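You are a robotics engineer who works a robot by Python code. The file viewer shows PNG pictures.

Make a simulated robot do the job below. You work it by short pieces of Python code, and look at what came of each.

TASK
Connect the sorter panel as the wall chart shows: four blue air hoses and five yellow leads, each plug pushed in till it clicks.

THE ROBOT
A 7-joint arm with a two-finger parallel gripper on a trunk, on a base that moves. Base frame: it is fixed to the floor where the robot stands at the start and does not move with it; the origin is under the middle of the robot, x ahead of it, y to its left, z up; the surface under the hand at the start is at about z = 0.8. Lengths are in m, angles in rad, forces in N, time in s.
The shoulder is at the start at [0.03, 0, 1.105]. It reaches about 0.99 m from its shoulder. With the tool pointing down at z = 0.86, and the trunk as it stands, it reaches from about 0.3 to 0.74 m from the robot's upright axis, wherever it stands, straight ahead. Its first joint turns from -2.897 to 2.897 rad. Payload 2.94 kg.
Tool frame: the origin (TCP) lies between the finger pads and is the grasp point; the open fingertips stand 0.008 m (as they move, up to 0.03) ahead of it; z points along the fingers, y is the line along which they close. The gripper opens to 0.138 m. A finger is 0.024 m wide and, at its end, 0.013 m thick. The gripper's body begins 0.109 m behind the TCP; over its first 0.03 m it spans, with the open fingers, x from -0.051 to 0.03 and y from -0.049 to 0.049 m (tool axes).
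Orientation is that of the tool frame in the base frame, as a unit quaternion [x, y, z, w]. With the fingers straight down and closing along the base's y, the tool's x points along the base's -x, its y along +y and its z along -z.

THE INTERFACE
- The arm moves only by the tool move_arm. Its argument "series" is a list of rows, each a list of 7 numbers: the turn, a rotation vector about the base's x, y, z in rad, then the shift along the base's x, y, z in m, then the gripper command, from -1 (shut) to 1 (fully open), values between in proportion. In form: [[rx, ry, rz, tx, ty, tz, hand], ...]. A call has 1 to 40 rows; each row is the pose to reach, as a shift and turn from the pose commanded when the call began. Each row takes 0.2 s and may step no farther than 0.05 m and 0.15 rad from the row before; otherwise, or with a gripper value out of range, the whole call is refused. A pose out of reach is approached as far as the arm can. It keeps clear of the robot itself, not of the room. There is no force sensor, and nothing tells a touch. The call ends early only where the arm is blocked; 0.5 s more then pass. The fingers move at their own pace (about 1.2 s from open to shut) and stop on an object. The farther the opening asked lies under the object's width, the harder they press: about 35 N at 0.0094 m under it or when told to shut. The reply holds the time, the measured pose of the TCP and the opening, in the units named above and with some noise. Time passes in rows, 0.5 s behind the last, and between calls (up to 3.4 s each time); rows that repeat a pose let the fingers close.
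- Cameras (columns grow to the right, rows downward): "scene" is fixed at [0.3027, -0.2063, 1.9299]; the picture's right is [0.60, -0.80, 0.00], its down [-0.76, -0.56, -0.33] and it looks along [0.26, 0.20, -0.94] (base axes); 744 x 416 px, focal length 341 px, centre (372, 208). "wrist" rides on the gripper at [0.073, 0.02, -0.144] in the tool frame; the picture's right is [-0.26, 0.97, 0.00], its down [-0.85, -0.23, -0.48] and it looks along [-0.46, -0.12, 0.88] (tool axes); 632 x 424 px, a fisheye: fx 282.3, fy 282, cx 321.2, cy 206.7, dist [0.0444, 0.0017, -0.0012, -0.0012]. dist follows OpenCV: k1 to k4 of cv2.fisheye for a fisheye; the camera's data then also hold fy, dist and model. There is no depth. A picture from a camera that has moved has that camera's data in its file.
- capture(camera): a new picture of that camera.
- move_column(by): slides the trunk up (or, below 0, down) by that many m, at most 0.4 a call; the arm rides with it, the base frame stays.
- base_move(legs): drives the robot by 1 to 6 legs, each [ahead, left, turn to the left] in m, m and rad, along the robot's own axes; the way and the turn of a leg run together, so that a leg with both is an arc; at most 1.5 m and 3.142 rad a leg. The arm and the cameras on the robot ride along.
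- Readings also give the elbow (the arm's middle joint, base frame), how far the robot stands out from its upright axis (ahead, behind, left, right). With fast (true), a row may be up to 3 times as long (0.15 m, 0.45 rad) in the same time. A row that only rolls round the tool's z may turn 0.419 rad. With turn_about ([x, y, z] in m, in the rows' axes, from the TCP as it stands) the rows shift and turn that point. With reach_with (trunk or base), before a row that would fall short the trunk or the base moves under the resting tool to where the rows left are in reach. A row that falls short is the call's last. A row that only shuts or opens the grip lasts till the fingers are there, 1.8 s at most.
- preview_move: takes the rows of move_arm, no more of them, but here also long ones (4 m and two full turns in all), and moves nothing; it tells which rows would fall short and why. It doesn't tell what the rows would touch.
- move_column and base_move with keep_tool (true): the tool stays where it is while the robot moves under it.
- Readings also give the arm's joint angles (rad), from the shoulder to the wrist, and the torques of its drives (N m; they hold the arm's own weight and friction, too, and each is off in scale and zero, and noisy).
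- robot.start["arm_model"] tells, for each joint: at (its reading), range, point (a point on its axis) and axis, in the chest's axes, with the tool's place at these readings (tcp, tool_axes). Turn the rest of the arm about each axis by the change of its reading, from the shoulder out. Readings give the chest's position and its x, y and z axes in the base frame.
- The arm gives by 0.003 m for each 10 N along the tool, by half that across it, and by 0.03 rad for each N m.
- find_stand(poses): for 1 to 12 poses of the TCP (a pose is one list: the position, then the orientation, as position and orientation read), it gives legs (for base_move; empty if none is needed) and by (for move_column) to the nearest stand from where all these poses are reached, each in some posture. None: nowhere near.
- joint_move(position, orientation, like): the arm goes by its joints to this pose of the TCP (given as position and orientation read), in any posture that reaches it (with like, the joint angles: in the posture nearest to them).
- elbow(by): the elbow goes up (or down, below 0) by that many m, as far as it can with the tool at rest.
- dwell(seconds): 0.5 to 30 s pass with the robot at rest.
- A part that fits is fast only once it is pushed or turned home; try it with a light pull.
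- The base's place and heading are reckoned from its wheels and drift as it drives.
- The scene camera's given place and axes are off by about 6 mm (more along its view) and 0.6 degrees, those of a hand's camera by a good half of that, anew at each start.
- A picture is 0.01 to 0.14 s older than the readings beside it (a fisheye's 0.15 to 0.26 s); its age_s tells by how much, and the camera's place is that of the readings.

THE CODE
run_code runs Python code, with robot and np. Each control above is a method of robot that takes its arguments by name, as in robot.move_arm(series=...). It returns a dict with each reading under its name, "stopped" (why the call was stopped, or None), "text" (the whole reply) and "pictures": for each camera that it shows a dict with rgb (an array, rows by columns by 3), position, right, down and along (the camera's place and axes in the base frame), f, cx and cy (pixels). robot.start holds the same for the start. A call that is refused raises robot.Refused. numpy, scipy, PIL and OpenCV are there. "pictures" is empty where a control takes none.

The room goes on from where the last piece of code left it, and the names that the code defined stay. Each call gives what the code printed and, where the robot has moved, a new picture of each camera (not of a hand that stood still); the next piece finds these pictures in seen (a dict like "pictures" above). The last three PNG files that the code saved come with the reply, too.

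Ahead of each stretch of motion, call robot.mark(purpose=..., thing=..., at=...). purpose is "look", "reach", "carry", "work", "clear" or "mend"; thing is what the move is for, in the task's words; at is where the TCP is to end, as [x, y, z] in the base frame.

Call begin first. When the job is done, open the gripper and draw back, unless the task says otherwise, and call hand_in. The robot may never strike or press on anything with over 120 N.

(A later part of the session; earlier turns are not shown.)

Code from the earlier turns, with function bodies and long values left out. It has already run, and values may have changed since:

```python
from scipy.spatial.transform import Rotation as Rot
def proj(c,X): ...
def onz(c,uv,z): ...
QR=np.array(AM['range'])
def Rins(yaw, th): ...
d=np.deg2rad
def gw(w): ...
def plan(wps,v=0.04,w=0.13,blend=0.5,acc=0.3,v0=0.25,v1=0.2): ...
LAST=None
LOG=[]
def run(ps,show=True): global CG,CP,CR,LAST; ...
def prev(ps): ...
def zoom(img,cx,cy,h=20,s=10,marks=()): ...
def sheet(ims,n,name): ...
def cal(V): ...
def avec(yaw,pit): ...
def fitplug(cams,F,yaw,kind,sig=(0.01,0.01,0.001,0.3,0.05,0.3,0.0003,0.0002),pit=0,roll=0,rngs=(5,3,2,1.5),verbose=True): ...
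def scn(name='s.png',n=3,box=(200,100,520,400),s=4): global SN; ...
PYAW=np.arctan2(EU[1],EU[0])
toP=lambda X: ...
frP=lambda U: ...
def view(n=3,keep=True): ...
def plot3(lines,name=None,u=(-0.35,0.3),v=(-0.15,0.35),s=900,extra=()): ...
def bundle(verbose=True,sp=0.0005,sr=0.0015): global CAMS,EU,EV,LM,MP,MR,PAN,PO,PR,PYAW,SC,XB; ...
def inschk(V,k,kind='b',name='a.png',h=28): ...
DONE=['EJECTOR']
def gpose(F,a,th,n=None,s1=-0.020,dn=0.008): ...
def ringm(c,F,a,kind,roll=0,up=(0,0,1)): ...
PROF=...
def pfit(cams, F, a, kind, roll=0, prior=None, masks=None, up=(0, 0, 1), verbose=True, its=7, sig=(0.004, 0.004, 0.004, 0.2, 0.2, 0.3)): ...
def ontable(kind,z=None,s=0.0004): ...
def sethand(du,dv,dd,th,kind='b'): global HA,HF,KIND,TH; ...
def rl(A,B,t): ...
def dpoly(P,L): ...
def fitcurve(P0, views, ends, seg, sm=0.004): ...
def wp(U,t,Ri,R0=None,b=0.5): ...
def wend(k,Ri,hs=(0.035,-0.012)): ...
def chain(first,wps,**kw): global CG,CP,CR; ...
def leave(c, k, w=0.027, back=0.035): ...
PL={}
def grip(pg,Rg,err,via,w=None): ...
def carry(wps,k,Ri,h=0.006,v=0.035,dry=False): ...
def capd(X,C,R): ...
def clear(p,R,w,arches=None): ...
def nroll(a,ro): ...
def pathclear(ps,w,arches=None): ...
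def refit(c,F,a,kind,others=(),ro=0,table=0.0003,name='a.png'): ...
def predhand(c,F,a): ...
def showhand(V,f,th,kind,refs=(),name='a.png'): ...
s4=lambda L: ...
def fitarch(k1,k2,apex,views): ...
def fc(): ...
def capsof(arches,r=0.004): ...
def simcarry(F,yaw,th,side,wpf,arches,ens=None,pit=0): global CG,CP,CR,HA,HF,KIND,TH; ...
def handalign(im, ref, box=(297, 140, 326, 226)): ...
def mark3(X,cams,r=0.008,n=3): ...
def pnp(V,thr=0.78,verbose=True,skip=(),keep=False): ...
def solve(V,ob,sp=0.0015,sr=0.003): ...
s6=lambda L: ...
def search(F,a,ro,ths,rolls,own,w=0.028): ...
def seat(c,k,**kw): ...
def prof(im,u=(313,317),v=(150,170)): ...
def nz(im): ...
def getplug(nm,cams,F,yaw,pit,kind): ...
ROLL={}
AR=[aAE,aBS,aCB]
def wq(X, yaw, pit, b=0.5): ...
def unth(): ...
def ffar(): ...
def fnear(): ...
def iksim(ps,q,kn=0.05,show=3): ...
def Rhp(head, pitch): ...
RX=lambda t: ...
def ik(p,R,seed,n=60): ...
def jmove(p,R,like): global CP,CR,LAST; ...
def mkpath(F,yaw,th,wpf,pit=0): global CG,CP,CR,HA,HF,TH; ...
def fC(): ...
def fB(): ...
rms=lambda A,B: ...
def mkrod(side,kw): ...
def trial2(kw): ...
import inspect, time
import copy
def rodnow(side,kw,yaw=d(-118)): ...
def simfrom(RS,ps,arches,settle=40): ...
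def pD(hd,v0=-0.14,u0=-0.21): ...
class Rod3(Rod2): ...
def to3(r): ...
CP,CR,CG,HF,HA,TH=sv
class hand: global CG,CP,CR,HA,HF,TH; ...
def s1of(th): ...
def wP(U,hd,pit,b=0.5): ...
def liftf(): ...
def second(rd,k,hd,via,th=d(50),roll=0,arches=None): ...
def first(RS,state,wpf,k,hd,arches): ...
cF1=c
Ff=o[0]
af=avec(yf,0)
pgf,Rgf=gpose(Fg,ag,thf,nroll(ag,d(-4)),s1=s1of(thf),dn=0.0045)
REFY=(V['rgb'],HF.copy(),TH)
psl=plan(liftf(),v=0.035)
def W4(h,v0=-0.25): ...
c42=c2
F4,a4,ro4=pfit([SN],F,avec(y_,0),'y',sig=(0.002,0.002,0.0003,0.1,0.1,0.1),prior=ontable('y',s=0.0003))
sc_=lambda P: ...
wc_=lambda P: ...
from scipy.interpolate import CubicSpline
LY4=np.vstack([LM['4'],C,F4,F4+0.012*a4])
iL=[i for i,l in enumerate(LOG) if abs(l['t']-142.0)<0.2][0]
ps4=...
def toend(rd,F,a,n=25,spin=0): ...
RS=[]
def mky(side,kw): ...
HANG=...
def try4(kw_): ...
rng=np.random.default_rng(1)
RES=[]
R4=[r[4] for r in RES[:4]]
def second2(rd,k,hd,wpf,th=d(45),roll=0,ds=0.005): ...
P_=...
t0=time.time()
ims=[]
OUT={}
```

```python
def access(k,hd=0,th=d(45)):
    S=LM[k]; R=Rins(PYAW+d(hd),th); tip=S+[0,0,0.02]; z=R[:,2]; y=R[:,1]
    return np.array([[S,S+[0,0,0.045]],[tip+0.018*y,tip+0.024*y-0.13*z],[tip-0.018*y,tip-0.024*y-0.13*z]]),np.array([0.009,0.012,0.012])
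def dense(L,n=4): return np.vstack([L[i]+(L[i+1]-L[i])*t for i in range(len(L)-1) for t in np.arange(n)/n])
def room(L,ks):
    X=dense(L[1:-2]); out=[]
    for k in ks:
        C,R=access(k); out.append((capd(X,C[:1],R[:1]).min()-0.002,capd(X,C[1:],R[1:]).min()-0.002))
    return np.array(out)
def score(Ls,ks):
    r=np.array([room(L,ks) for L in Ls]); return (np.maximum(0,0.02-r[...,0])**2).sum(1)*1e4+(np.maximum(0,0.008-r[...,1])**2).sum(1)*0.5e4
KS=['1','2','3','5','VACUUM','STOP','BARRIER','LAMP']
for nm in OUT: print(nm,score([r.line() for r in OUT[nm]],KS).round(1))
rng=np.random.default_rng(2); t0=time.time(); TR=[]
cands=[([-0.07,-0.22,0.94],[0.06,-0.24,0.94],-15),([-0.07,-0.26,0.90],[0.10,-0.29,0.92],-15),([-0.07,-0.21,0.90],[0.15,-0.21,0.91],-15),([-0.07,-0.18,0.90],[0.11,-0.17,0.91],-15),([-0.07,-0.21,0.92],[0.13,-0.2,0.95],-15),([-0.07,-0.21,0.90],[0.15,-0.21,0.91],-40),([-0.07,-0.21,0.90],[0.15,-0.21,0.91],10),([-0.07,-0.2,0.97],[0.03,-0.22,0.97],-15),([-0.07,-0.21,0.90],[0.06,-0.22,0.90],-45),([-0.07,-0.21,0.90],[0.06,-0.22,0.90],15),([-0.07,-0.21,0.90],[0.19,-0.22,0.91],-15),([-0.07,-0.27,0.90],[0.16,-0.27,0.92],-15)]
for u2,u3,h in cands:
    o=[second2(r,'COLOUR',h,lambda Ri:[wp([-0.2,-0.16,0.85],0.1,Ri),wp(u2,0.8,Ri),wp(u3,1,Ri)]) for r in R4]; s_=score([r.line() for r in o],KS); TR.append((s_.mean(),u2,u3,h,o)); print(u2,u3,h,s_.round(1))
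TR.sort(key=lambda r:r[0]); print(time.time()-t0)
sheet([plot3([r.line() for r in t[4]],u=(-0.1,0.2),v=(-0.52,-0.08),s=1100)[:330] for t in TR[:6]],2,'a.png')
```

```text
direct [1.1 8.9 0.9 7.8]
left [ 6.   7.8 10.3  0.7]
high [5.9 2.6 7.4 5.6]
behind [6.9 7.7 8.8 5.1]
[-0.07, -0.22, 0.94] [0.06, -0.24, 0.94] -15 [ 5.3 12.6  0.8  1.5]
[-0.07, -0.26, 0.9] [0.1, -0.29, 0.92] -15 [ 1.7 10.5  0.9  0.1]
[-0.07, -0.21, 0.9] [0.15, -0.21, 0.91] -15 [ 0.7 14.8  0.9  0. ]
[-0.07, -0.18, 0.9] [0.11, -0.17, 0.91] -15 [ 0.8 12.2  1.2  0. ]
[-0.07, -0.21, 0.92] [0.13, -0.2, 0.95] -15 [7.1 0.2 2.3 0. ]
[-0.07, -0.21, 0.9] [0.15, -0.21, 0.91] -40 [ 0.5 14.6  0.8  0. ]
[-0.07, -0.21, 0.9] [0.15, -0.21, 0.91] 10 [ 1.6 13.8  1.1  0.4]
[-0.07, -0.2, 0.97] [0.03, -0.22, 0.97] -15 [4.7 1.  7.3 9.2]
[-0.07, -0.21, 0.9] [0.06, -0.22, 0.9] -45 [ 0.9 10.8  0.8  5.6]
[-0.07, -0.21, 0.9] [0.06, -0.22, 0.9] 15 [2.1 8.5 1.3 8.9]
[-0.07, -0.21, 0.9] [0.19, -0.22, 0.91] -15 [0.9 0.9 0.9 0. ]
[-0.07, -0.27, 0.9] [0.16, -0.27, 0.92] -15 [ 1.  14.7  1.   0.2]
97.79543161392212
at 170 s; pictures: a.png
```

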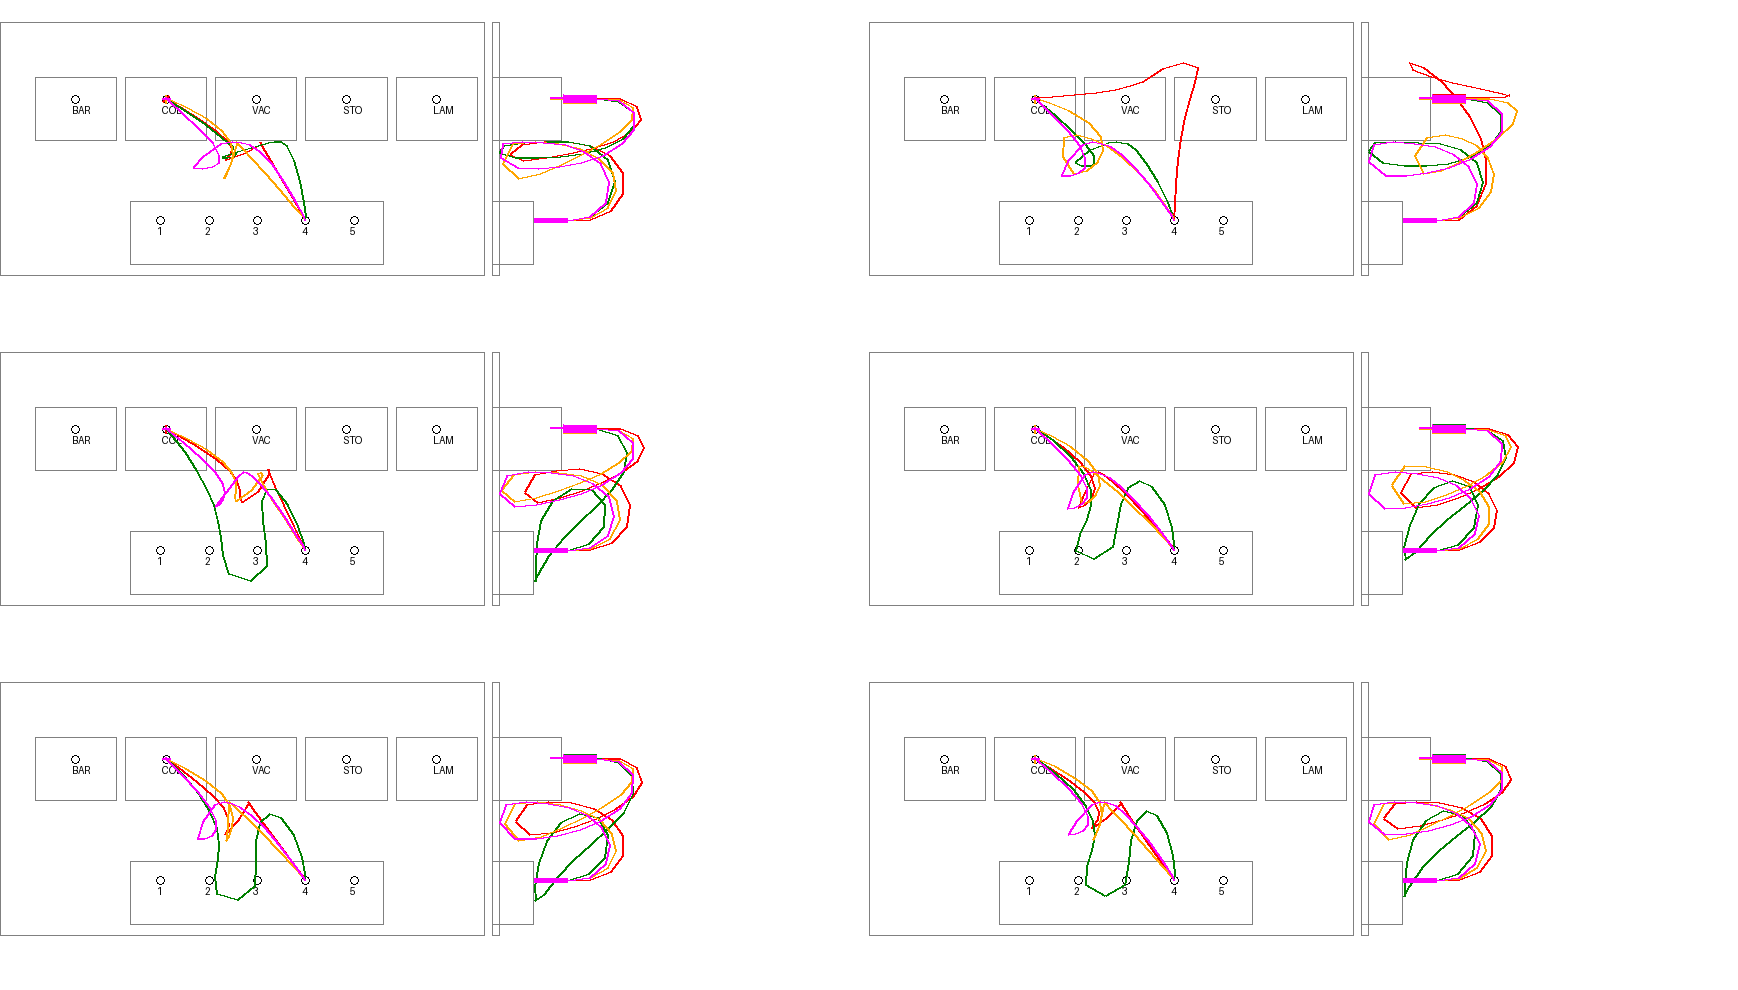

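```python
print(QR.T)
th=d(45); a4=avec(np.arctan2(a4[1],a4[0]),0); F4[2]=0.808
pg,Rg=gpose(F4,a4,th,s1=s1of(th),dn=0.0062); p0=CP+[0,0,(c42['tp']-CP)[2]]; R0=CR.copy(); g=gw(0.027); g2=gw(0.03)
pre=pg+[0,0,0.025]-0.025*Rg[:,2]
w_=[(p0-0.06*R0[:,2],R0,g),(frP([-0.12,-0.24,0.94]),rl(R0,Rg,0.6),g2),(pre,Rg,g2)]
ps=chain([(p0,R0,g)],w_,w=0.14); print(len(ps),prev(ps)); pathclear(ps[2:],0.03,AR+[LY4[:-4]]); o=iksim(ps,LAST['joint angles'],kn=0,show=2)
```

```text
[[-2.8623 -1.4661 -2.5656  0.0349 -2.8623 -2.0071 -3.002 ]
 [ 2.8623  2.0595  2.5656  2.5656  2.8623  2.0071  3.002 ]]
16 every row is in reach
min clear [finger-box, body-box, plugs, cables] [39.7 80.7 38.6 33.6] at [ 0 13  0  0] of 14 max reach 0.537
[[-1.95 -0.9  -2.14  2.47 -2.51  1.04  2.27  0.  ]
 [-1.88 -0.72 -2.    2.54 -2.27  0.91  2.23  0.  ]
 [-1.85 -0.54 -1.9   2.42 -1.6   0.64  1.76  0.  ]
 [-1.84 -0.66 -1.79  2.25 -1.1   0.84  1.32  0.  ]
 [-1.93 -0.81 -1.8   2.07 -0.87  1.08  1.16  0.  ]
 [-2.04 -0.96 -1.86  1.91 -0.72  1.27  1.09  0.  ]
 [-2.15 -1.13 -1.94  1.75 -0.61  1.41  1.05  0.  ]
 [-2.22 -1.24 -2.    1.65 -0.54  1.49  1.02  0.  ]]
[-2.23 -1.25 -2.01  1.63 -0.53  1.5   1.01  0.  ]
at 170 s; pictures: scene, wrist
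```

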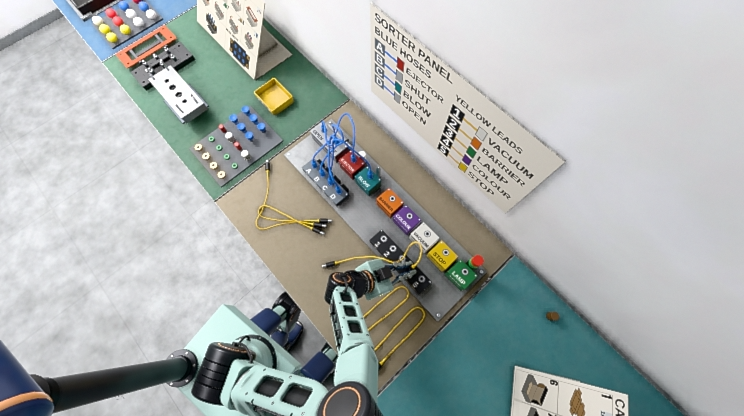

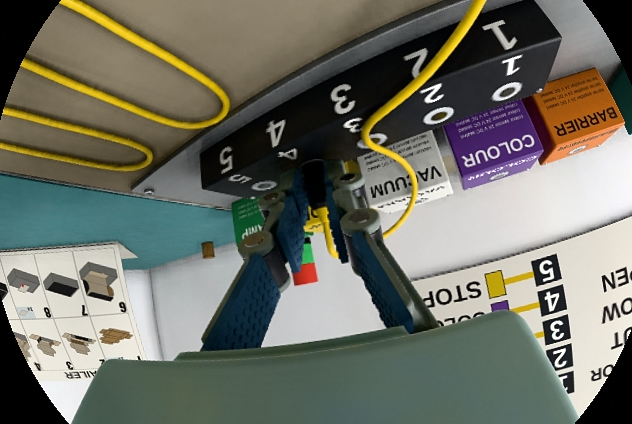

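```python
w_=[(p0-0.05*R0[:,2]+[0,0,0.005],R0,g),(frP([-0.115,-0.24,0.945]),rl(R0,Rg,0.6),g2),(pre,Rg,g2)]
ps=chain([(p0,R0,g)],w_,w=0.14); print(prev(ps)); pathclear(ps[2:],0.03,AR+[LY4[:-4]])
pb=leave(c42,'4',w=0.027,back=0.05)
robot.mark(purpose='reach',thing='yellow lead, second plug',at=pg.tolist())
run(plan(w_,w=0.14)); V=view(); c=pnp(V)
def refy(c,F,a,others=(),ro=0,flat=True,name='a.png'):
    best=None
    for dy in (0,-0.08,0.08):
        a_=avec(np.arctan2(a[1],a[0])+dy,np.arcsin(a[2]))
        x=fitplug([c],F,np.arctan2(a_[1],a_[0]),'y',pit=np.arcsin(a[2]),roll=ro,sig=(0.006,0.006,0.0003 if flat else 0.003,0.15,0.01 if flat else 0.1,0.2,0.0001,0.0001),verbose=False)
        o=pfit([c]+list(others),x[:3],avec(x[3],x[4]),'y',roll=ro,prior=ontable('y',s=0.0001),its=8)
        if best is None: best=o
    o=best
    sheet([zoom(q['rgb'],*proj(q,o[0]-0.015*o[1]),h=48 if 'dist' in q else 16,s=7 if 'dist' in q else 21,marks=ringm(q,o[0],o[1],'y',o[2])) for q in [c]+list(others)],1+len(others),name); return o
o=refy(c,F4,a4,[SN]); print((o[0]-F4)*1e3,(c['tp']-CP)*1e3)
```

```text
every row is in reach
min clear [finger-box, body-box, plugs, cables] [39.9 80.7 34.6 33.2] at [ 0 13  0  0] of 14 max reach 0.537
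rows 16 t 174.0 stopped None pos [0.3981, 0.0047, 0.8739] err mm [-1.   0.5  0.6] rot mrad [ 3.   2.4 -2.5] w 0.0297
   q [-2.229, -1.248, -2.019, 1.628, -0.515, 1.499, 1.005] tau [1.51, 18.39, 6.99, -0.35, 1.03, 0.75, 0.13]
pnp ["'C", "'D"] [ 0.3 -0.2 -0.8 -1.2  0.5 -0.5] rms 0.36 sd [0.64 0.83 0.99]
F [0.3596 0.035  0.8081] tip [0.3498 0.0427 0.8074] yaw 141.9 pit -3.1 roll 6.8 sd [0.09 0.07 0.1 ] [0.3 0.2 0.7] res 11.9
F [0.3596 0.0351 0.8081] tip [0.3498 0.0428 0.8074] yaw 141.8 pit -3.1 roll 6.7 sd [0.09 0.07 0.1 ] [0.3 0.2 0.7] res 12.6
F [0.3596 0.035  0.8081] tip [0.3498 0.0427 0.8074] yaw 141.9 pit -3.1 roll 6.7 sd [0.09 0.07 0.1 ] [0.3 0.2 0.7] res 12.2
[0.8995 1.3816 0.1303] [-0.0479  0.593   0.3734]
at 174 s; pictures: scene, wrist, a.png
```

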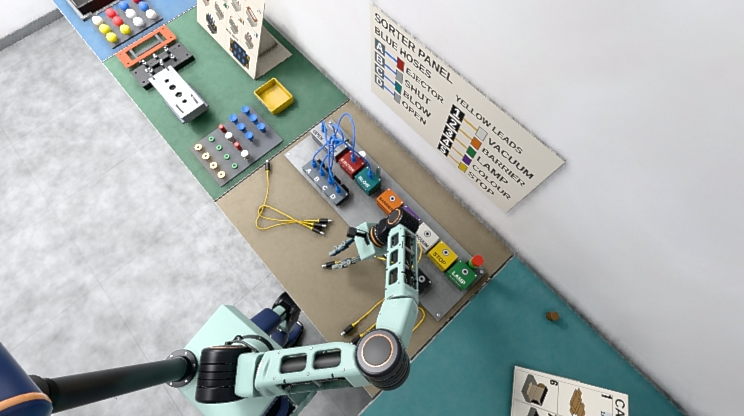

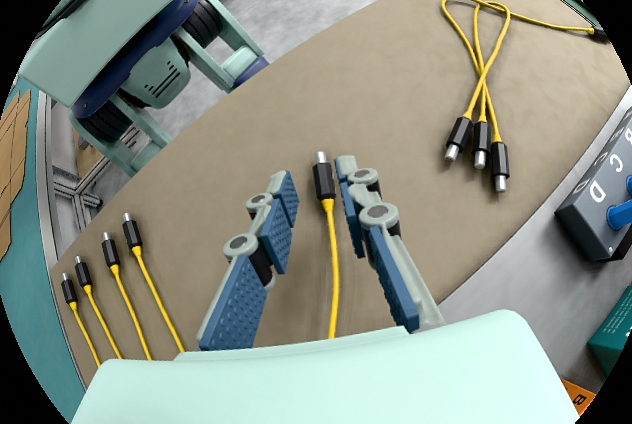

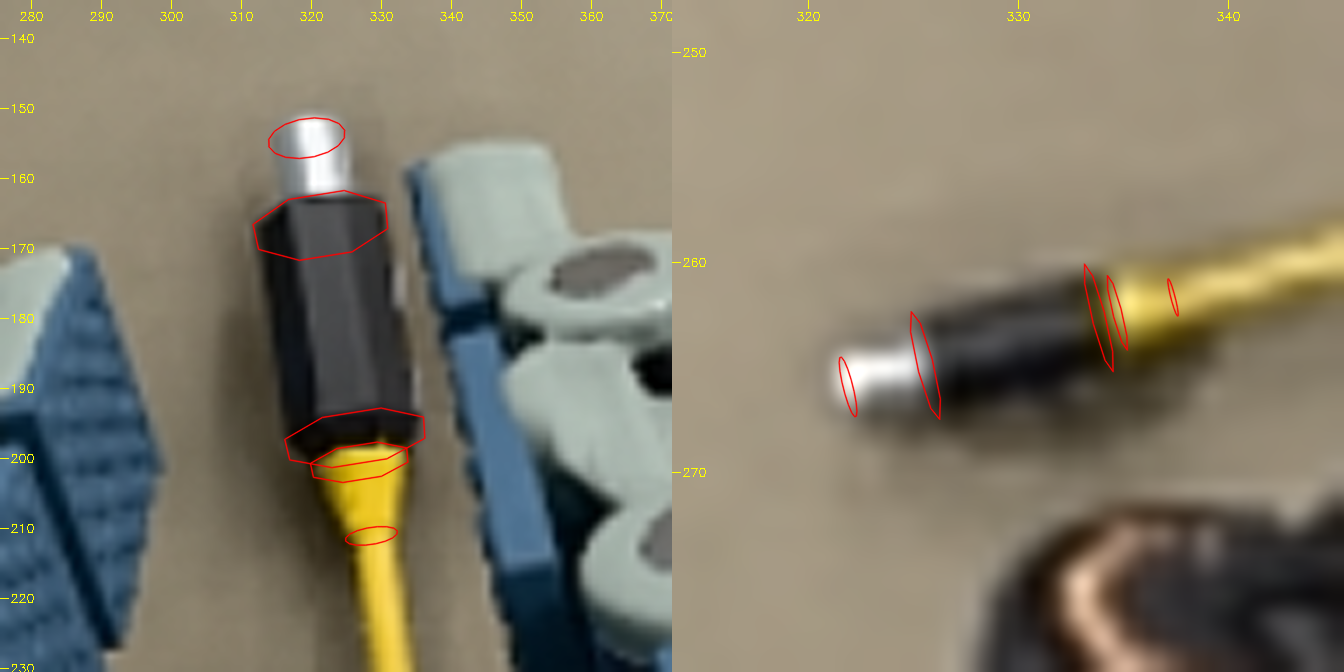

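```python
cH1=c
PROF['y']=[(0.0125,0.0046,16),(0,0.00866,8),(-0.027,0.00866,8),(-0.030,0.006,8),(-0.04,0.003,16)]
o=pfit([c],o[0],avec(d(141),0),'y',roll=0,prior=ontable('y',s=0.0001),its=10); pfit([cF1],Ff,af,'y',prior=ontable('y',s=0.0001),its=10)
F4=np.r_[o[0][:2],0.808]; a4=avec(np.arctan2(o[1][1],o[1][0]),0)
pg,Rg=gpose(F4,a4,th,s1=s1of(th),dn=0.0062); print(clear(pg,Rg,0.028))
V=grip(pg,Rg,0.6*(c['tp']-CP),np.array([0,0,0.012])-0.006*Rg[:,2],0.028); c=pnp(V); f,th_=predhand(c,F4,a4); showhand(V,f,th_,'y',[REFY],name='a.png')
```

```text
F [0.3597 0.0351 0.8081] tip [0.3499 0.0428 0.8074] yaw 141.7 pit -3.3 roll 6.5 sd [0.09 0.07 0.1 ] [0.3 0.2 0.7] res 5.0
F [0.7878 0.0758 0.8081] tip [0.789  0.0883 0.8074] yaw 84.3 pit -3.4 roll 0.3 sd [0.07 0.09 0.1 ] [0.4 0.1 0.7] res 5.0
[  2.2  40.   95.4 179.6]
rows 7 t 176.1 stopped None pos [0.3854, 0.0136, 0.8305] err mm [ 0.3 -1.1  0.1] rot mrad [ 0.1  5.5 -1.1] w 0.0156
   q [-2.224, -1.299, -2.07, 1.686, -0.555, 1.389, 1.028] tau [0.78, 18.04, 6.78, -0.3, 1.09, 0.82, 0.16]
no sockets seen
F in tool [ 0.007  -0.0002  0.0386] theta 44.9 ay -0.004
du,dv [-0.6 -1.8] dd -1.8
at 176 s; pictures: scene, wrist, a.png
```

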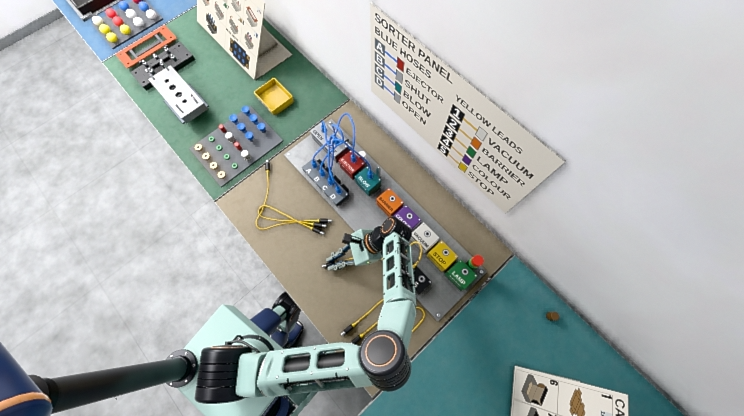

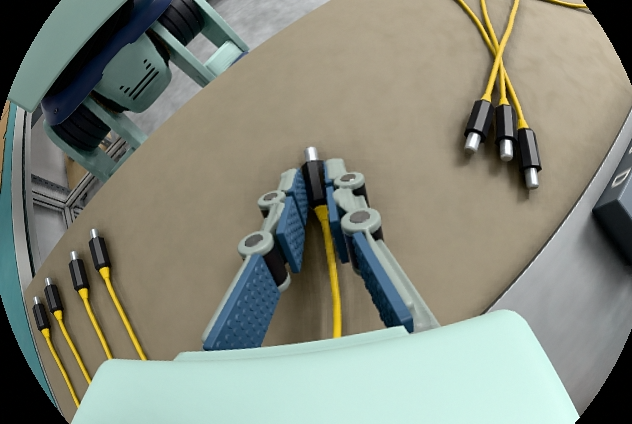

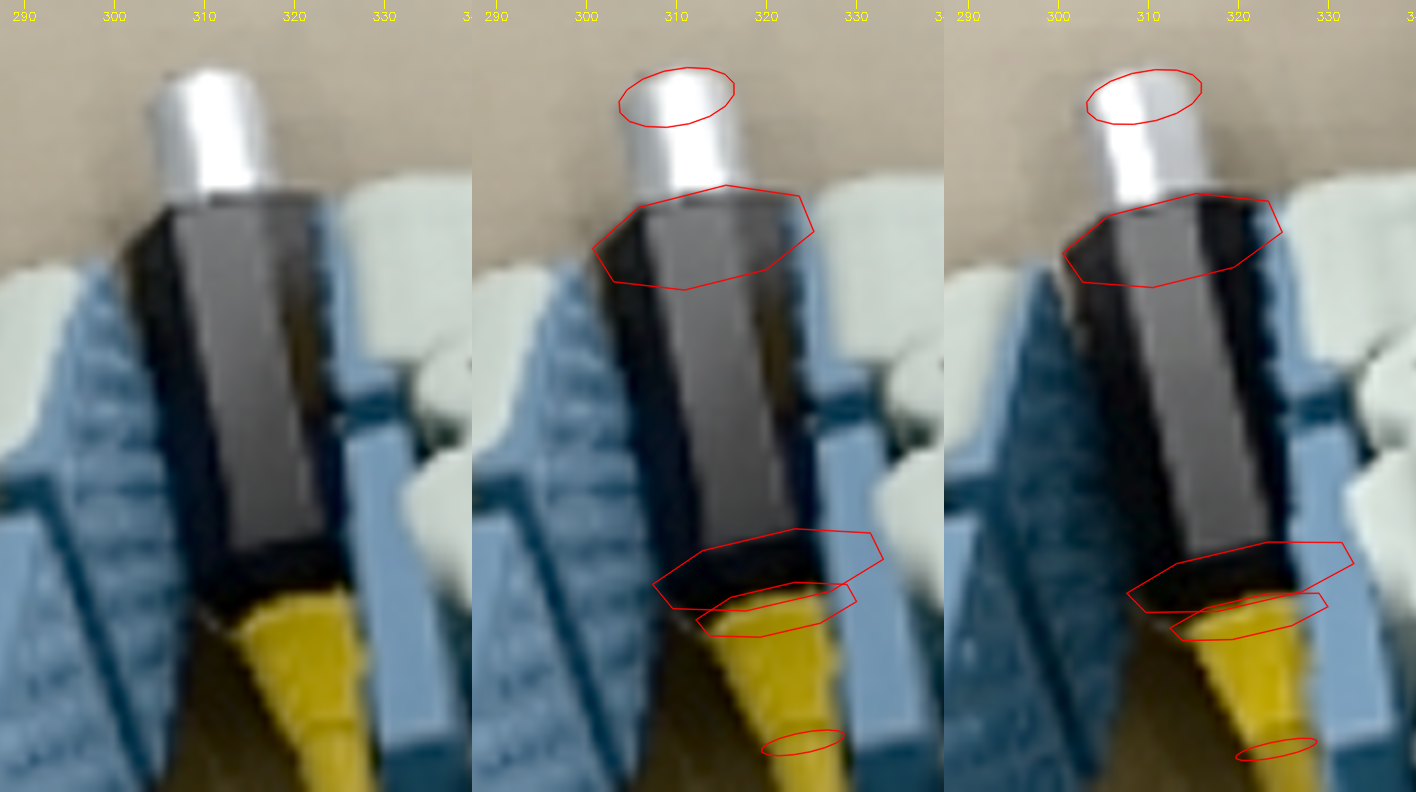

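```python
PROF['y']=[(0.0125,0.0046,16),(0,0.00866,8),(-0.0275,0.00866,8),(-0.0305,0.006,8),(-0.04,0.003,16)]
cH2=cal(V); sethand(-0.3,-1.6,-0.0018,d(45),'y')
for h in (-15,-25):
    Ri=Rins(PYAW+d(h),TH); W=[wp([-0.2,-0.16,0.85],0.1,Ri),wp([-0.07,-0.21,0.905],0.8,Ri),wp([0.195,-0.22,0.91],1,Ri)]
    ps=carry(W,'COLOUR',Ri,dry=True); pathclear(ps[1:],0.016); o=iksim(ps,LAST['joint angles'],kn=0,show=3)
print(toP(np.array([p+R@(HF+0.0125*HA) for p,R,_ in ps]))[5:].round(3))
```

```text
HF [0.0068 0.0002 0.0386] tip [0.0156 0.0002 0.0474]
23 every row is in reach
min clear [finger-box, body-box, plugs, cables] [ 22.   76.3 119.1 127.5] at [21  0  0 15] of 22 max reach 0.505
[[-2.21 -1.27 -2.05  1.71 -0.57  1.38  1.04  0.  ]
 [-2.13 -1.07 -1.92  1.89 -0.67  1.26  1.13  0.  ]
 [-2.06 -0.84 -1.83  2.07 -0.85  1.05  1.24  0.  ]
 [-2.05 -0.62 -1.83  2.21 -1.12  0.82  1.45  0.  ]
 [-2.26 -0.6  -2.04  2.14 -1.55  0.75  1.74  0.  ]
 [-2.41 -0.76 -2.17  1.9  -1.76  0.8   1.76  0.  ]
 [-2.38 -0.75 -2.19  2.06 -1.99  0.82  1.99  0.  ]
 [-2.4  -0.8  -2.21  2.06 -2.06  0.84  2.04  0.  ]]
[-2.4  -0.81 -2.22  2.06 -2.07  0.85  2.05  0.  ]
23 every row is in reach
min clear [finger-box, body-box, plugs, cables] [ 22.   76.1 118.9 106.4] at [21  0  0 15] of 22 max reach 0.505
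[[-2.21 -1.27 -2.05  1.71 -0.57  1.38  1.04  0.  ]
 [-2.14 -1.06 -1.93  1.89 -0.66  1.26  1.16  0.  ]
 [-2.1  -0.81 -1.86  2.06 -0.83  1.05  1.32  0.  ]
 [-2.15 -0.59 -1.9   2.18 -1.09  0.86  1.57  0.  ]
 [-2.38 -0.6  -2.11  2.08 -1.48  0.86  1.85  0.  ]
 [-2.54 -0.77 -2.23  1.83 -1.67  0.92  1.86  0.  ]
 [-2.52 -0.74 -2.26  1.99 -1.85  0.93  2.07  0.  ]
 [-2.54 -0.79 -2.29  1.99 -1.91  0.95  2.12  0.  ]]
[-2.54 -0.8  -2.29  1.99 -1.92  0.95  2.13  0.  ]
[[-0.154 -0.177  0.864]
 [-0.14  -0.183  0.87 ]
 [-0.123 -0.189  0.876]
 [-0.103 -0.195  0.883]
 [-0.078 -0.2    0.89 ]
 [-0.045 -0.206  0.897]
 [-0.007 -0.211  0.902]
 [ 0.029 -0.213  0.906]
 [ 0.065 -0.215  0.907]
 [ 0.1   -0.217  0.908]
 [ 0.136 -0.219  0.908]
 [ 0.156 -0.225  0.906]
 [ 0.127 -0.229  0.901]
 [ 0.11  -0.231  0.892]
 [ 0.11  -0.231  0.882]
 [ 0.11  -0.231  0.874]
 [ 0.11  -0.231  0.869]
 [ 0.11  -0.231  0.866]]
at 176 s; pictures: scene, wrist
```

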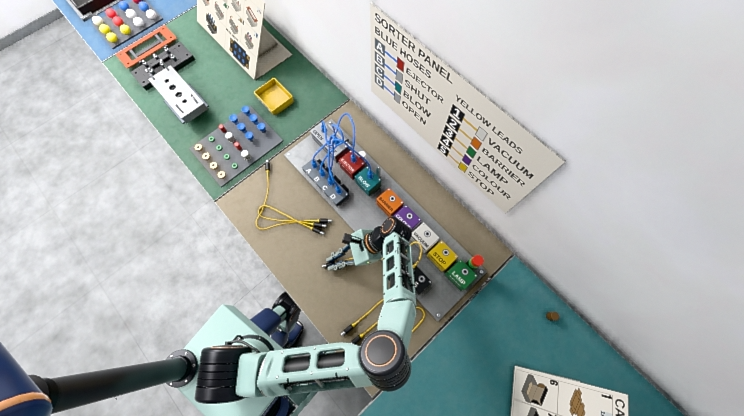

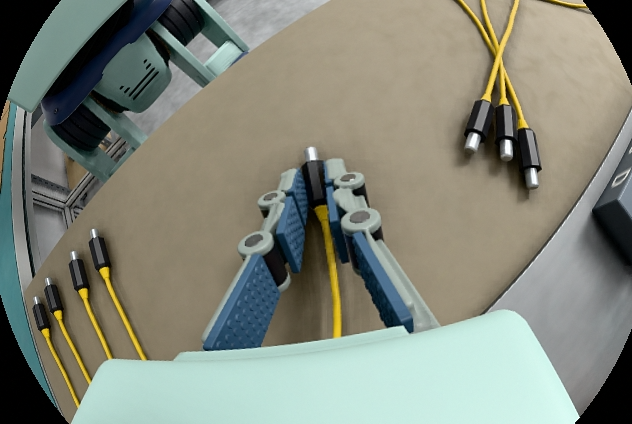

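```python
Ri=Rins(PYAW+d(-15),TH); W=[wp([-0.2,-0.16,0.85],0.1,Ri),wp([-0.07,-0.21,0.905],0.8,Ri),wp([0.195,-0.22,0.91],1,Ri)]
V=carry(W,'COLOUR',Ri,v=0.034); c=inschk(V,'COLOUR','y'); scn('s.png',n=2,box=(350,180,480,310),s=8)
```

```text
23 every row is in reach
rows 23 t 181.1 stopped None pos [0.6272, -0.0814, 0.9111] err mm [0.4 0.8 0.3] rot mrad [-2.3 -1.  -0.6] w 0.0156
   q [-2.356, -0.855, -2.154, 2.065, -2.079, 0.897, 2.011] tau [0.72, 16.98, 4.96, -3.48, -0.75, 0.63, 0.13]
pnp ['2', '3', 'BARRIER', 'LAMP', "'2", "'3", "'4", "'5", "'BLOW", "'BARRIER", "'COLOUR", "'VACUUM", "'STOP"] [ 0.3 -1.7  1.7  2.9  0.1  1. ] rms 0.50 sd [0.11 0.08 0.07]
tip-socket mm [-0.6 -0.   6.2] axis [ 0.001  0.    -1.   ] tcp-cmd [-0.6 -0.  -0.3]
at 181 s; pictures: scene, wrist, a.png, s.png
```

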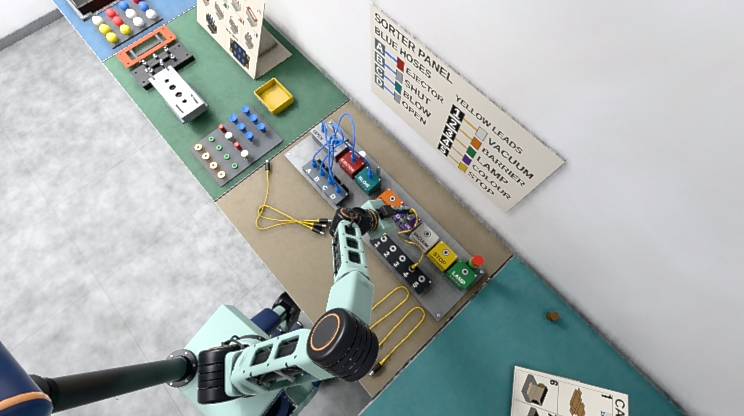

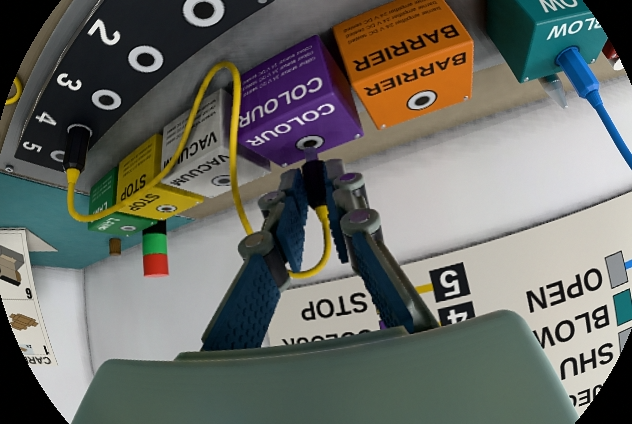

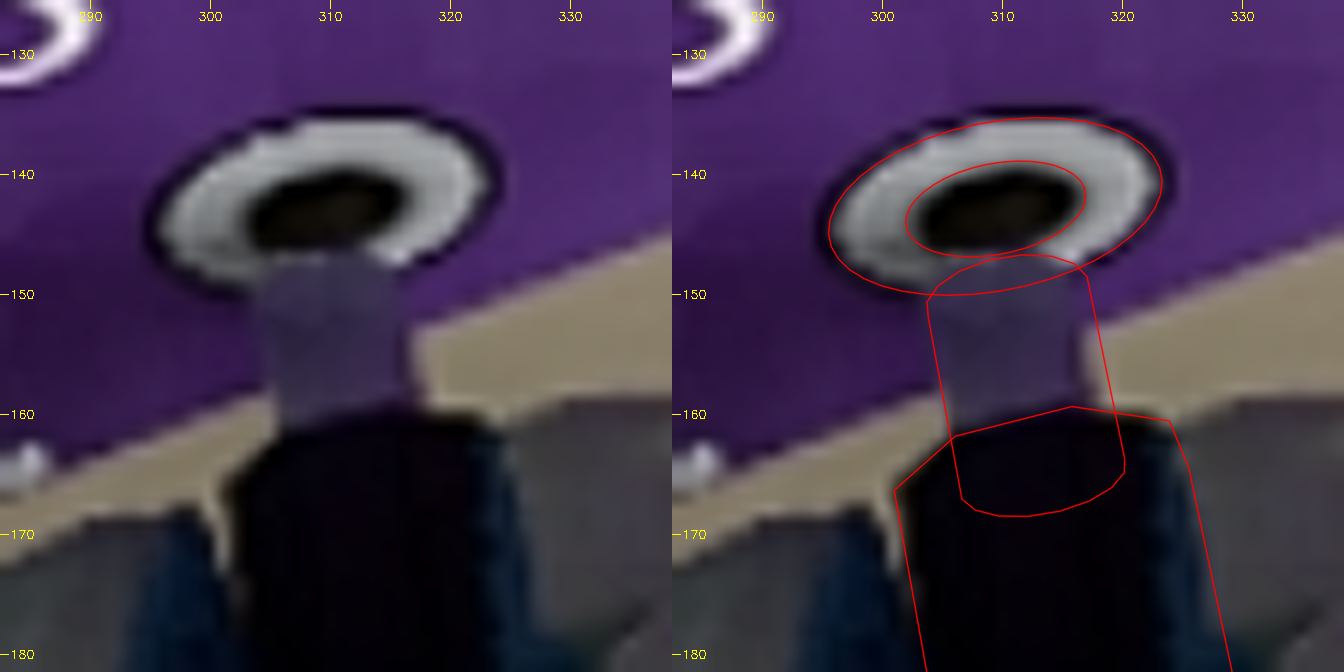

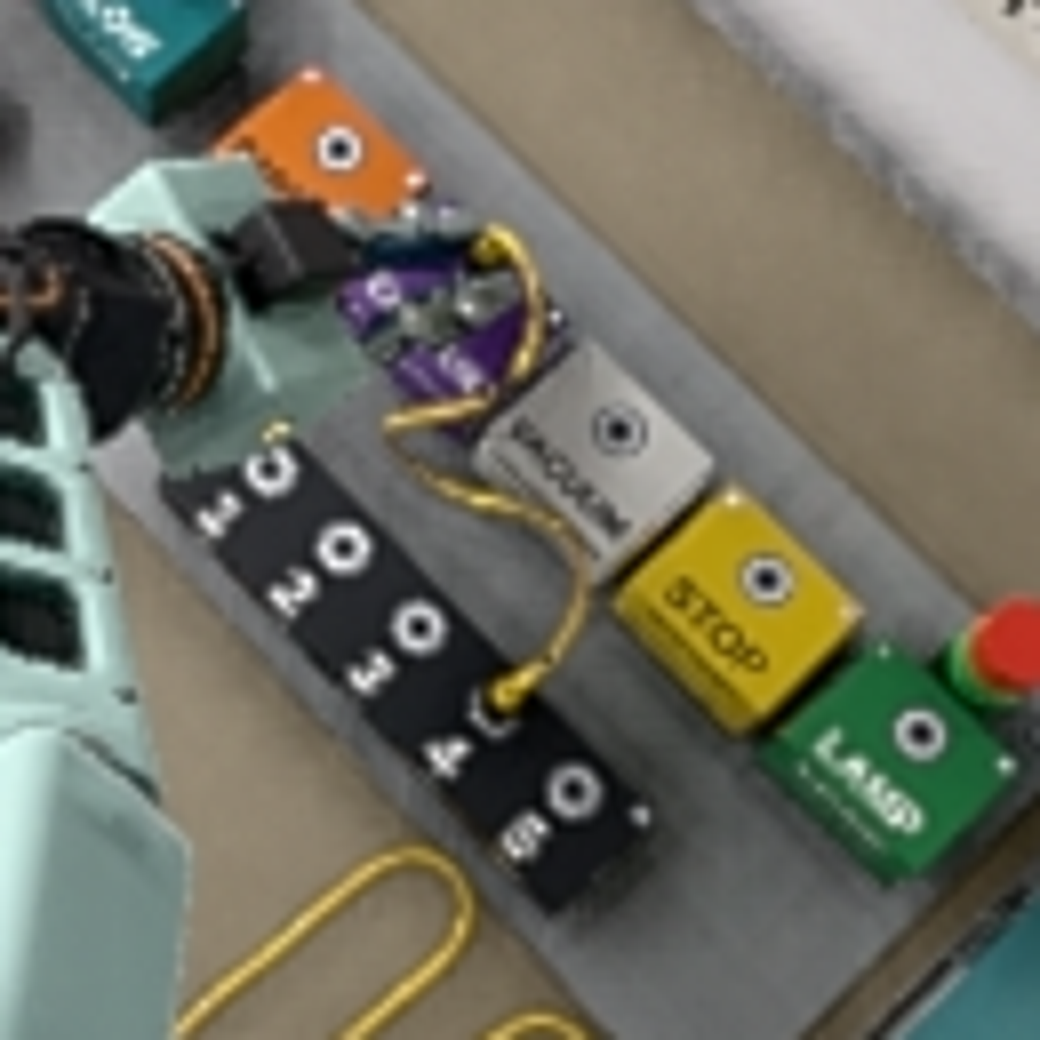

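```python
c2,ok=seat(c,'COLOUR'); print(ok); scn('s.png',n=3,box=(330,180,480,400),s=5)
```

```text
off [-0.6 -0.   5.7]
rows 4 t 182.2 stopped None pos [0.6267, -0.0815, 0.9038] err mm [-0.7  0.7  2.2] rot mrad [-2.5 -1.7 -1. ] w 0.0156
   q [-2.363, -0.876, -2.161, 2.063, -2.105, 0.909, 2.025] tau [0.44, 14.87, 4.17, -2.41, -0.71, 0.46, 0.25]
pnp ['1', '2', '3', 'BARRIER', "'2", "'3", "'4", "'5", "'BLOW", "'BARRIER", "'COLOUR", "'VACUUM", "'STOP"] [ 0.  -0.8  2.5  0.5  1.9 -1.1] rms 0.25 sd [0.08 0.06 0.07]
tip-socket mm [-0.2  0.6 -0.6] axis [ 0.001 -0.001 -1.   ] tcp-cmd [-0.8  0.6  2.1]
rows 6 t 183.6 stopped None pos [0.6268, -0.0812, 0.8937] err mm [-0.7  1.4 13.4] rot mrad [-12.3 -21.6   1.2] w 0.0156
   q [-2.344, -0.956, -2.128, 2.066, -2.182, 0.983, 2.035] tau [0.5, 5.42, -1.47, 1.89, 1.99, -1.56, 0.18]
pressed: face-socket mm [-0.2  0.5  0.7] tcp-cmd [-1.4  1.2 12.3]
rows 3 t 184.4 stopped None pos [0.6274, -0.0828, 0.8939] err mm [-0.1 -0.2 -2.6] rot mrad [ 0.3  2.2 -0.2] w 0.0156
   q [-2.33, -0.941, -2.114, 2.059, -2.131, 0.956, 1.993] tau [1.48, 19.72, 6.9, -4.16, -1.61, 1.37, 0.18]
pulled: face-socket mm [0.1 0.3 0.6] tcp-cmd [-0.8  0.8 -3.8]
True
at 184 s; pictures: scene, wrist, e.png, a.png, s.png
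```

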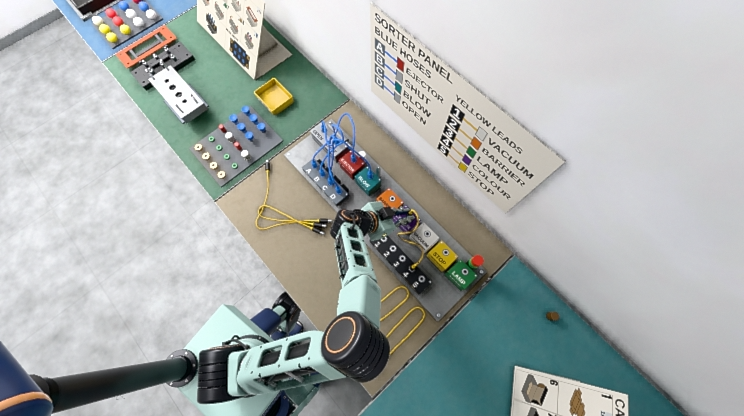

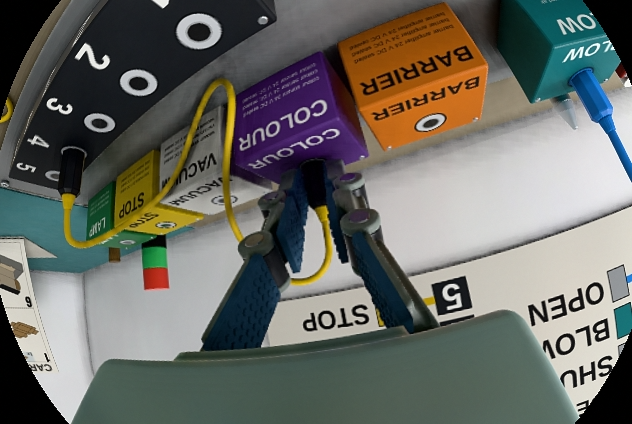

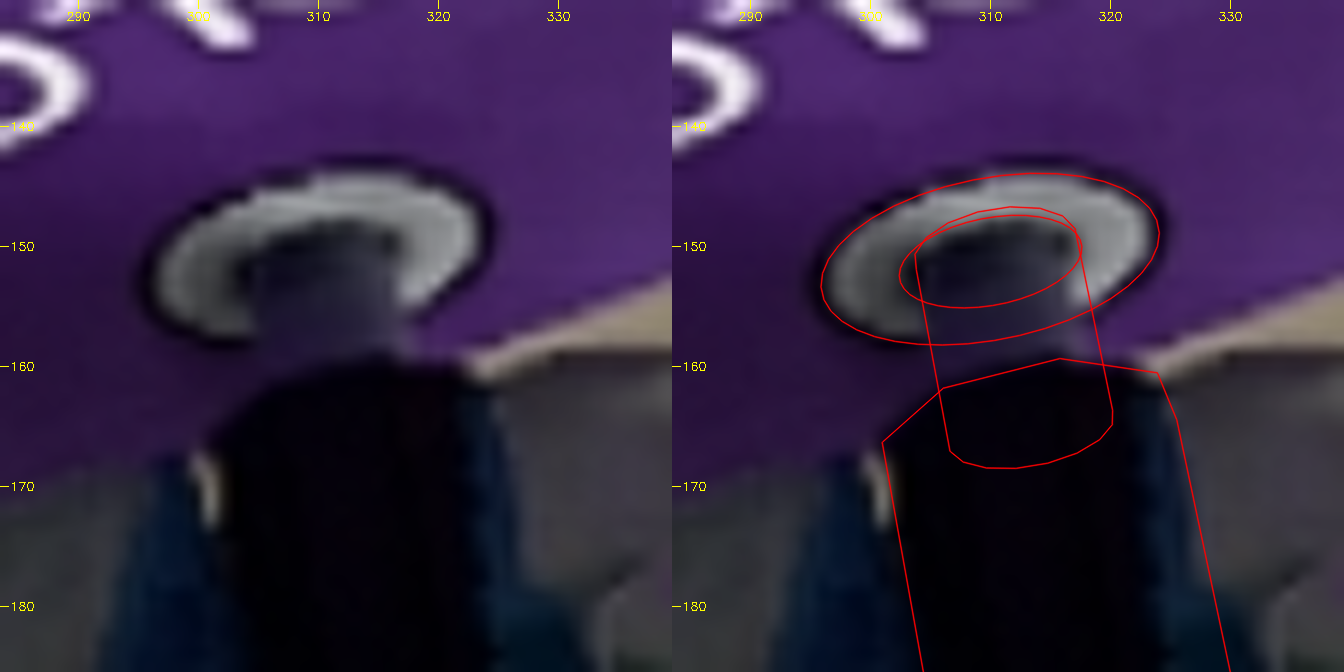

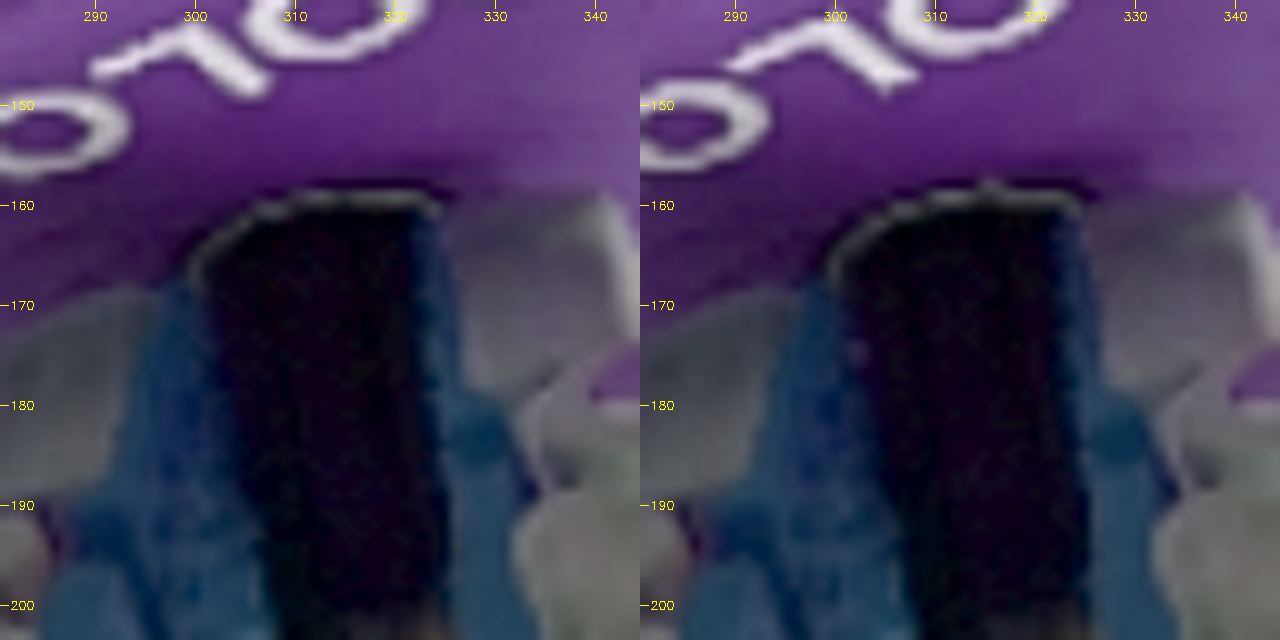

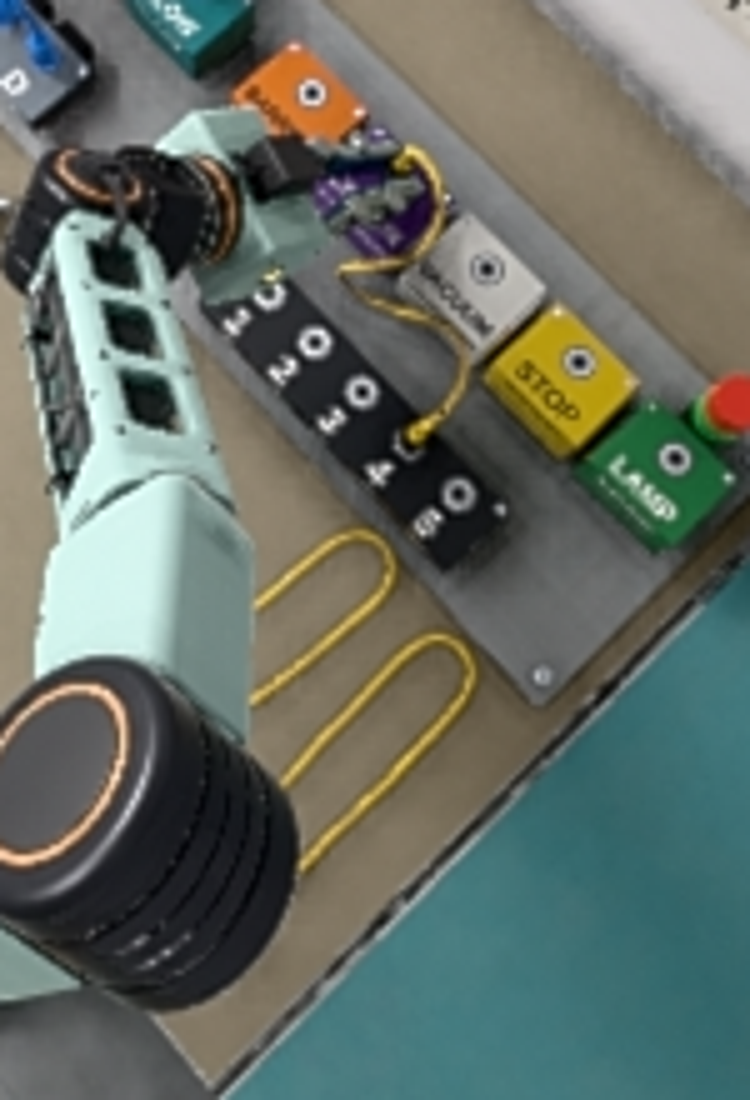

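```python
DONE.append('COLOUR'); cC2=c2
for k,v in PL.items(): print(k,v[0].round(4),np.rad2deg(np.arctan2(v[1][1],v[1][0])).round(1),v[2])
sc_=lambda P:[(330+p[0]/5-0.4,180+p[1]/5-0.4) for p in P]
vs=[(SN,sc_([(435,420),(455,392),(467,360),(455,335),(425,318),(390,308),(360,292),(342,270),(370,266),(405,260),(430,235),(441,200),(433,168),(415,152)])),(c2,[(67,215),(68,235),(80,245),(105,237),(135,218),(160,190),(180,155),(195,120),(208,92),(220,78),(230,88),(231,115),(227,150),(225,190),(230,220),(240,240),(300,282),(318,276),(328,258),(326,232)])]
A=LM['4']+[0,0,0.03]; B=LM['COLOUR']+[0,0,0.03]
G=CubicSpline([0,.08,.2,.36,.5,.64,.8,.92,1],np.vstack([A,frP([[0.008,-0.355,0.895],[0.05,-0.34,0.89],[0.06,-0.29,0.85],[0.045,-0.25,0.815],[0.065,-0.265,0.86],[0.095,-0.265,0.92],[0.11,-0.24,0.925]]),B]))(np.linspace(0,1,21))
C=fitcurve(G,vs,{0:(A,0.0005),1:(A+[0,0,0.021],0.004),20:(B,0.0005),19:(B+[0,0,0.021],0.004)},0.0212); a4C=np.vstack([LM['4'],C,LM['COLOUR']]); print(toP(a4C).round(3).tolist())
AR.append(a4C); print(room(a4C,['1','2','3','5','VACUUM','STOP','BARRIER','LAMP']).round(3).T)
ims=[]
for nm,uv,uvb in (('u1',(128,222),(134,247)),('u2',(107,240),(114,265)),('u3',(80,263),(86,284)),('u4',(66,280),(72,302))):
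    F=onz(cH1,np.array(uv,float),0.808); Bk=onz(cH1,np.array(uvb,float),0.808); y_=np.arctan2(*(F-Bk)[[1,0]])
    f_,a_,r_=pfit([cH1],F,avec(y_,0),'y',prior=ontable('y',s=0.0001),its=10); PL[nm]=(np.r_[f_[:2],0.808],avec(np.arctan2(a_[1],a_[0]),0),'y'); ROLL[nm]=r_; print(toP(f_)); ims.append(zoom(cH1['rgb'],*proj(cH1,f_-0.015*a_),h=28,s=7,marks=ringm(cH1,f_,a_,'y',r_)))
sheet(ims+[zoom(SN['rgb'],410,240,h=49,s=4,marks=[proj(SN,a4C)]),zoom(c2['rgb'],200,190,h=196,s=1,marks=[proj(c2,a4C)])],3,'a.png')
```

```text
b2L [0.3046 0.371  0.8079] 169.8 b
b1R [0.3206 0.4091 0.8079] 169.4 b
b1L [0.3281 0.4485 0.8079] 169.2 b
b4u [ 0.3441 -0.1188  0.8081] -99.4 b
b4l [ 0.398  -0.1178  0.8079] -82.2 b
Y1n [0.399  0.1605 0.806 ] 64.7 y
Y1f [0.4278 0.1528 0.8068] 68.2 y
Y2L [0.4507 0.0371 0.8078] -33.0 y
Y2R [0.4238 0.0044 0.8074] -34.1 y
fn [0.7861 0.0755 0.8082] 84.1 y
ff [0.8285 0.0717 0.8084] 84.2 y
y4 [0.36   0.0347 0.8079] 124.4 y
cost 82.4 len 0.43931067301504856
[[-0.0, -0.358, 0.835], [0.0, -0.358, 0.865], [0.001, -0.362, 0.889], [0.015, -0.362, 0.898], [0.034, -0.357, 0.889], [0.05, -0.35, 0.875], [0.062, -0.339, 0.859], [0.068, -0.325, 0.841], [0.067, -0.31, 0.825], [0.062, -0.291, 0.812], [0.054, -0.272, 0.805], [0.047, -0.254, 0.811], [0.047, -0.246, 0.828], [0.051, -0.252, 0.85], [0.058, -0.265, 0.869], [0.069, -0.275, 0.888], [0.083, -0.278, 0.906], [0.096, -0.272, 0.924], [0.107, -0.257, 0.936], [0.114, -0.24, 0.933], [0.113, -0.231, 0.915], [0.11, -0.231, 0.891], [0.11, -0.231, 0.86]]
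[[0.041 0.042 0.033 0.03  0.033 0.063 0.075 0.13 ]
 [0.038 0.037 0.013 0.013 0.002 0.037 0.058 0.094]]
F [ 0.2356 -0.141   0.8082] tip [ 0.2235 -0.138   0.8079] yaw 166.1 pit -1.5 roll 0.2 sd [0.18 0.15 0.1 ] [0.4 0.4 1.2] res 6.8
[-0.2854 -0.3554  0.8082]
F [ 0.2262 -0.1787  0.8082] tip [ 0.214  -0.176   0.8076] yaw 167.4 pit -2.5 roll -3.4 sd [0.2  0.19 0.1 ] [0.4 0.4 1.3] res 7.3
[-0.2876 -0.3942  0.8082]
F [ 0.2076 -0.2352  0.8082] tip [ 0.1952 -0.2335  0.8077] yaw 172.1 pit -2.1 roll -7.8 sd [0.3  0.27 0.1 ] [0.6 0.7 1.9] res 8.5
[-0.2955 -0.4531  0.8082]
F [ 0.2011 -0.2739  0.8082] tip [ 0.1888 -0.2719  0.8078] yaw 170.9 pit -1.7 roll -7.4 sd [0.28 0.29 0.1 ] [0.6 0.8 1.7] res 8.3
[-0.2948 -0.4923  0.8082]
at 184 s; pictures: a.png
```

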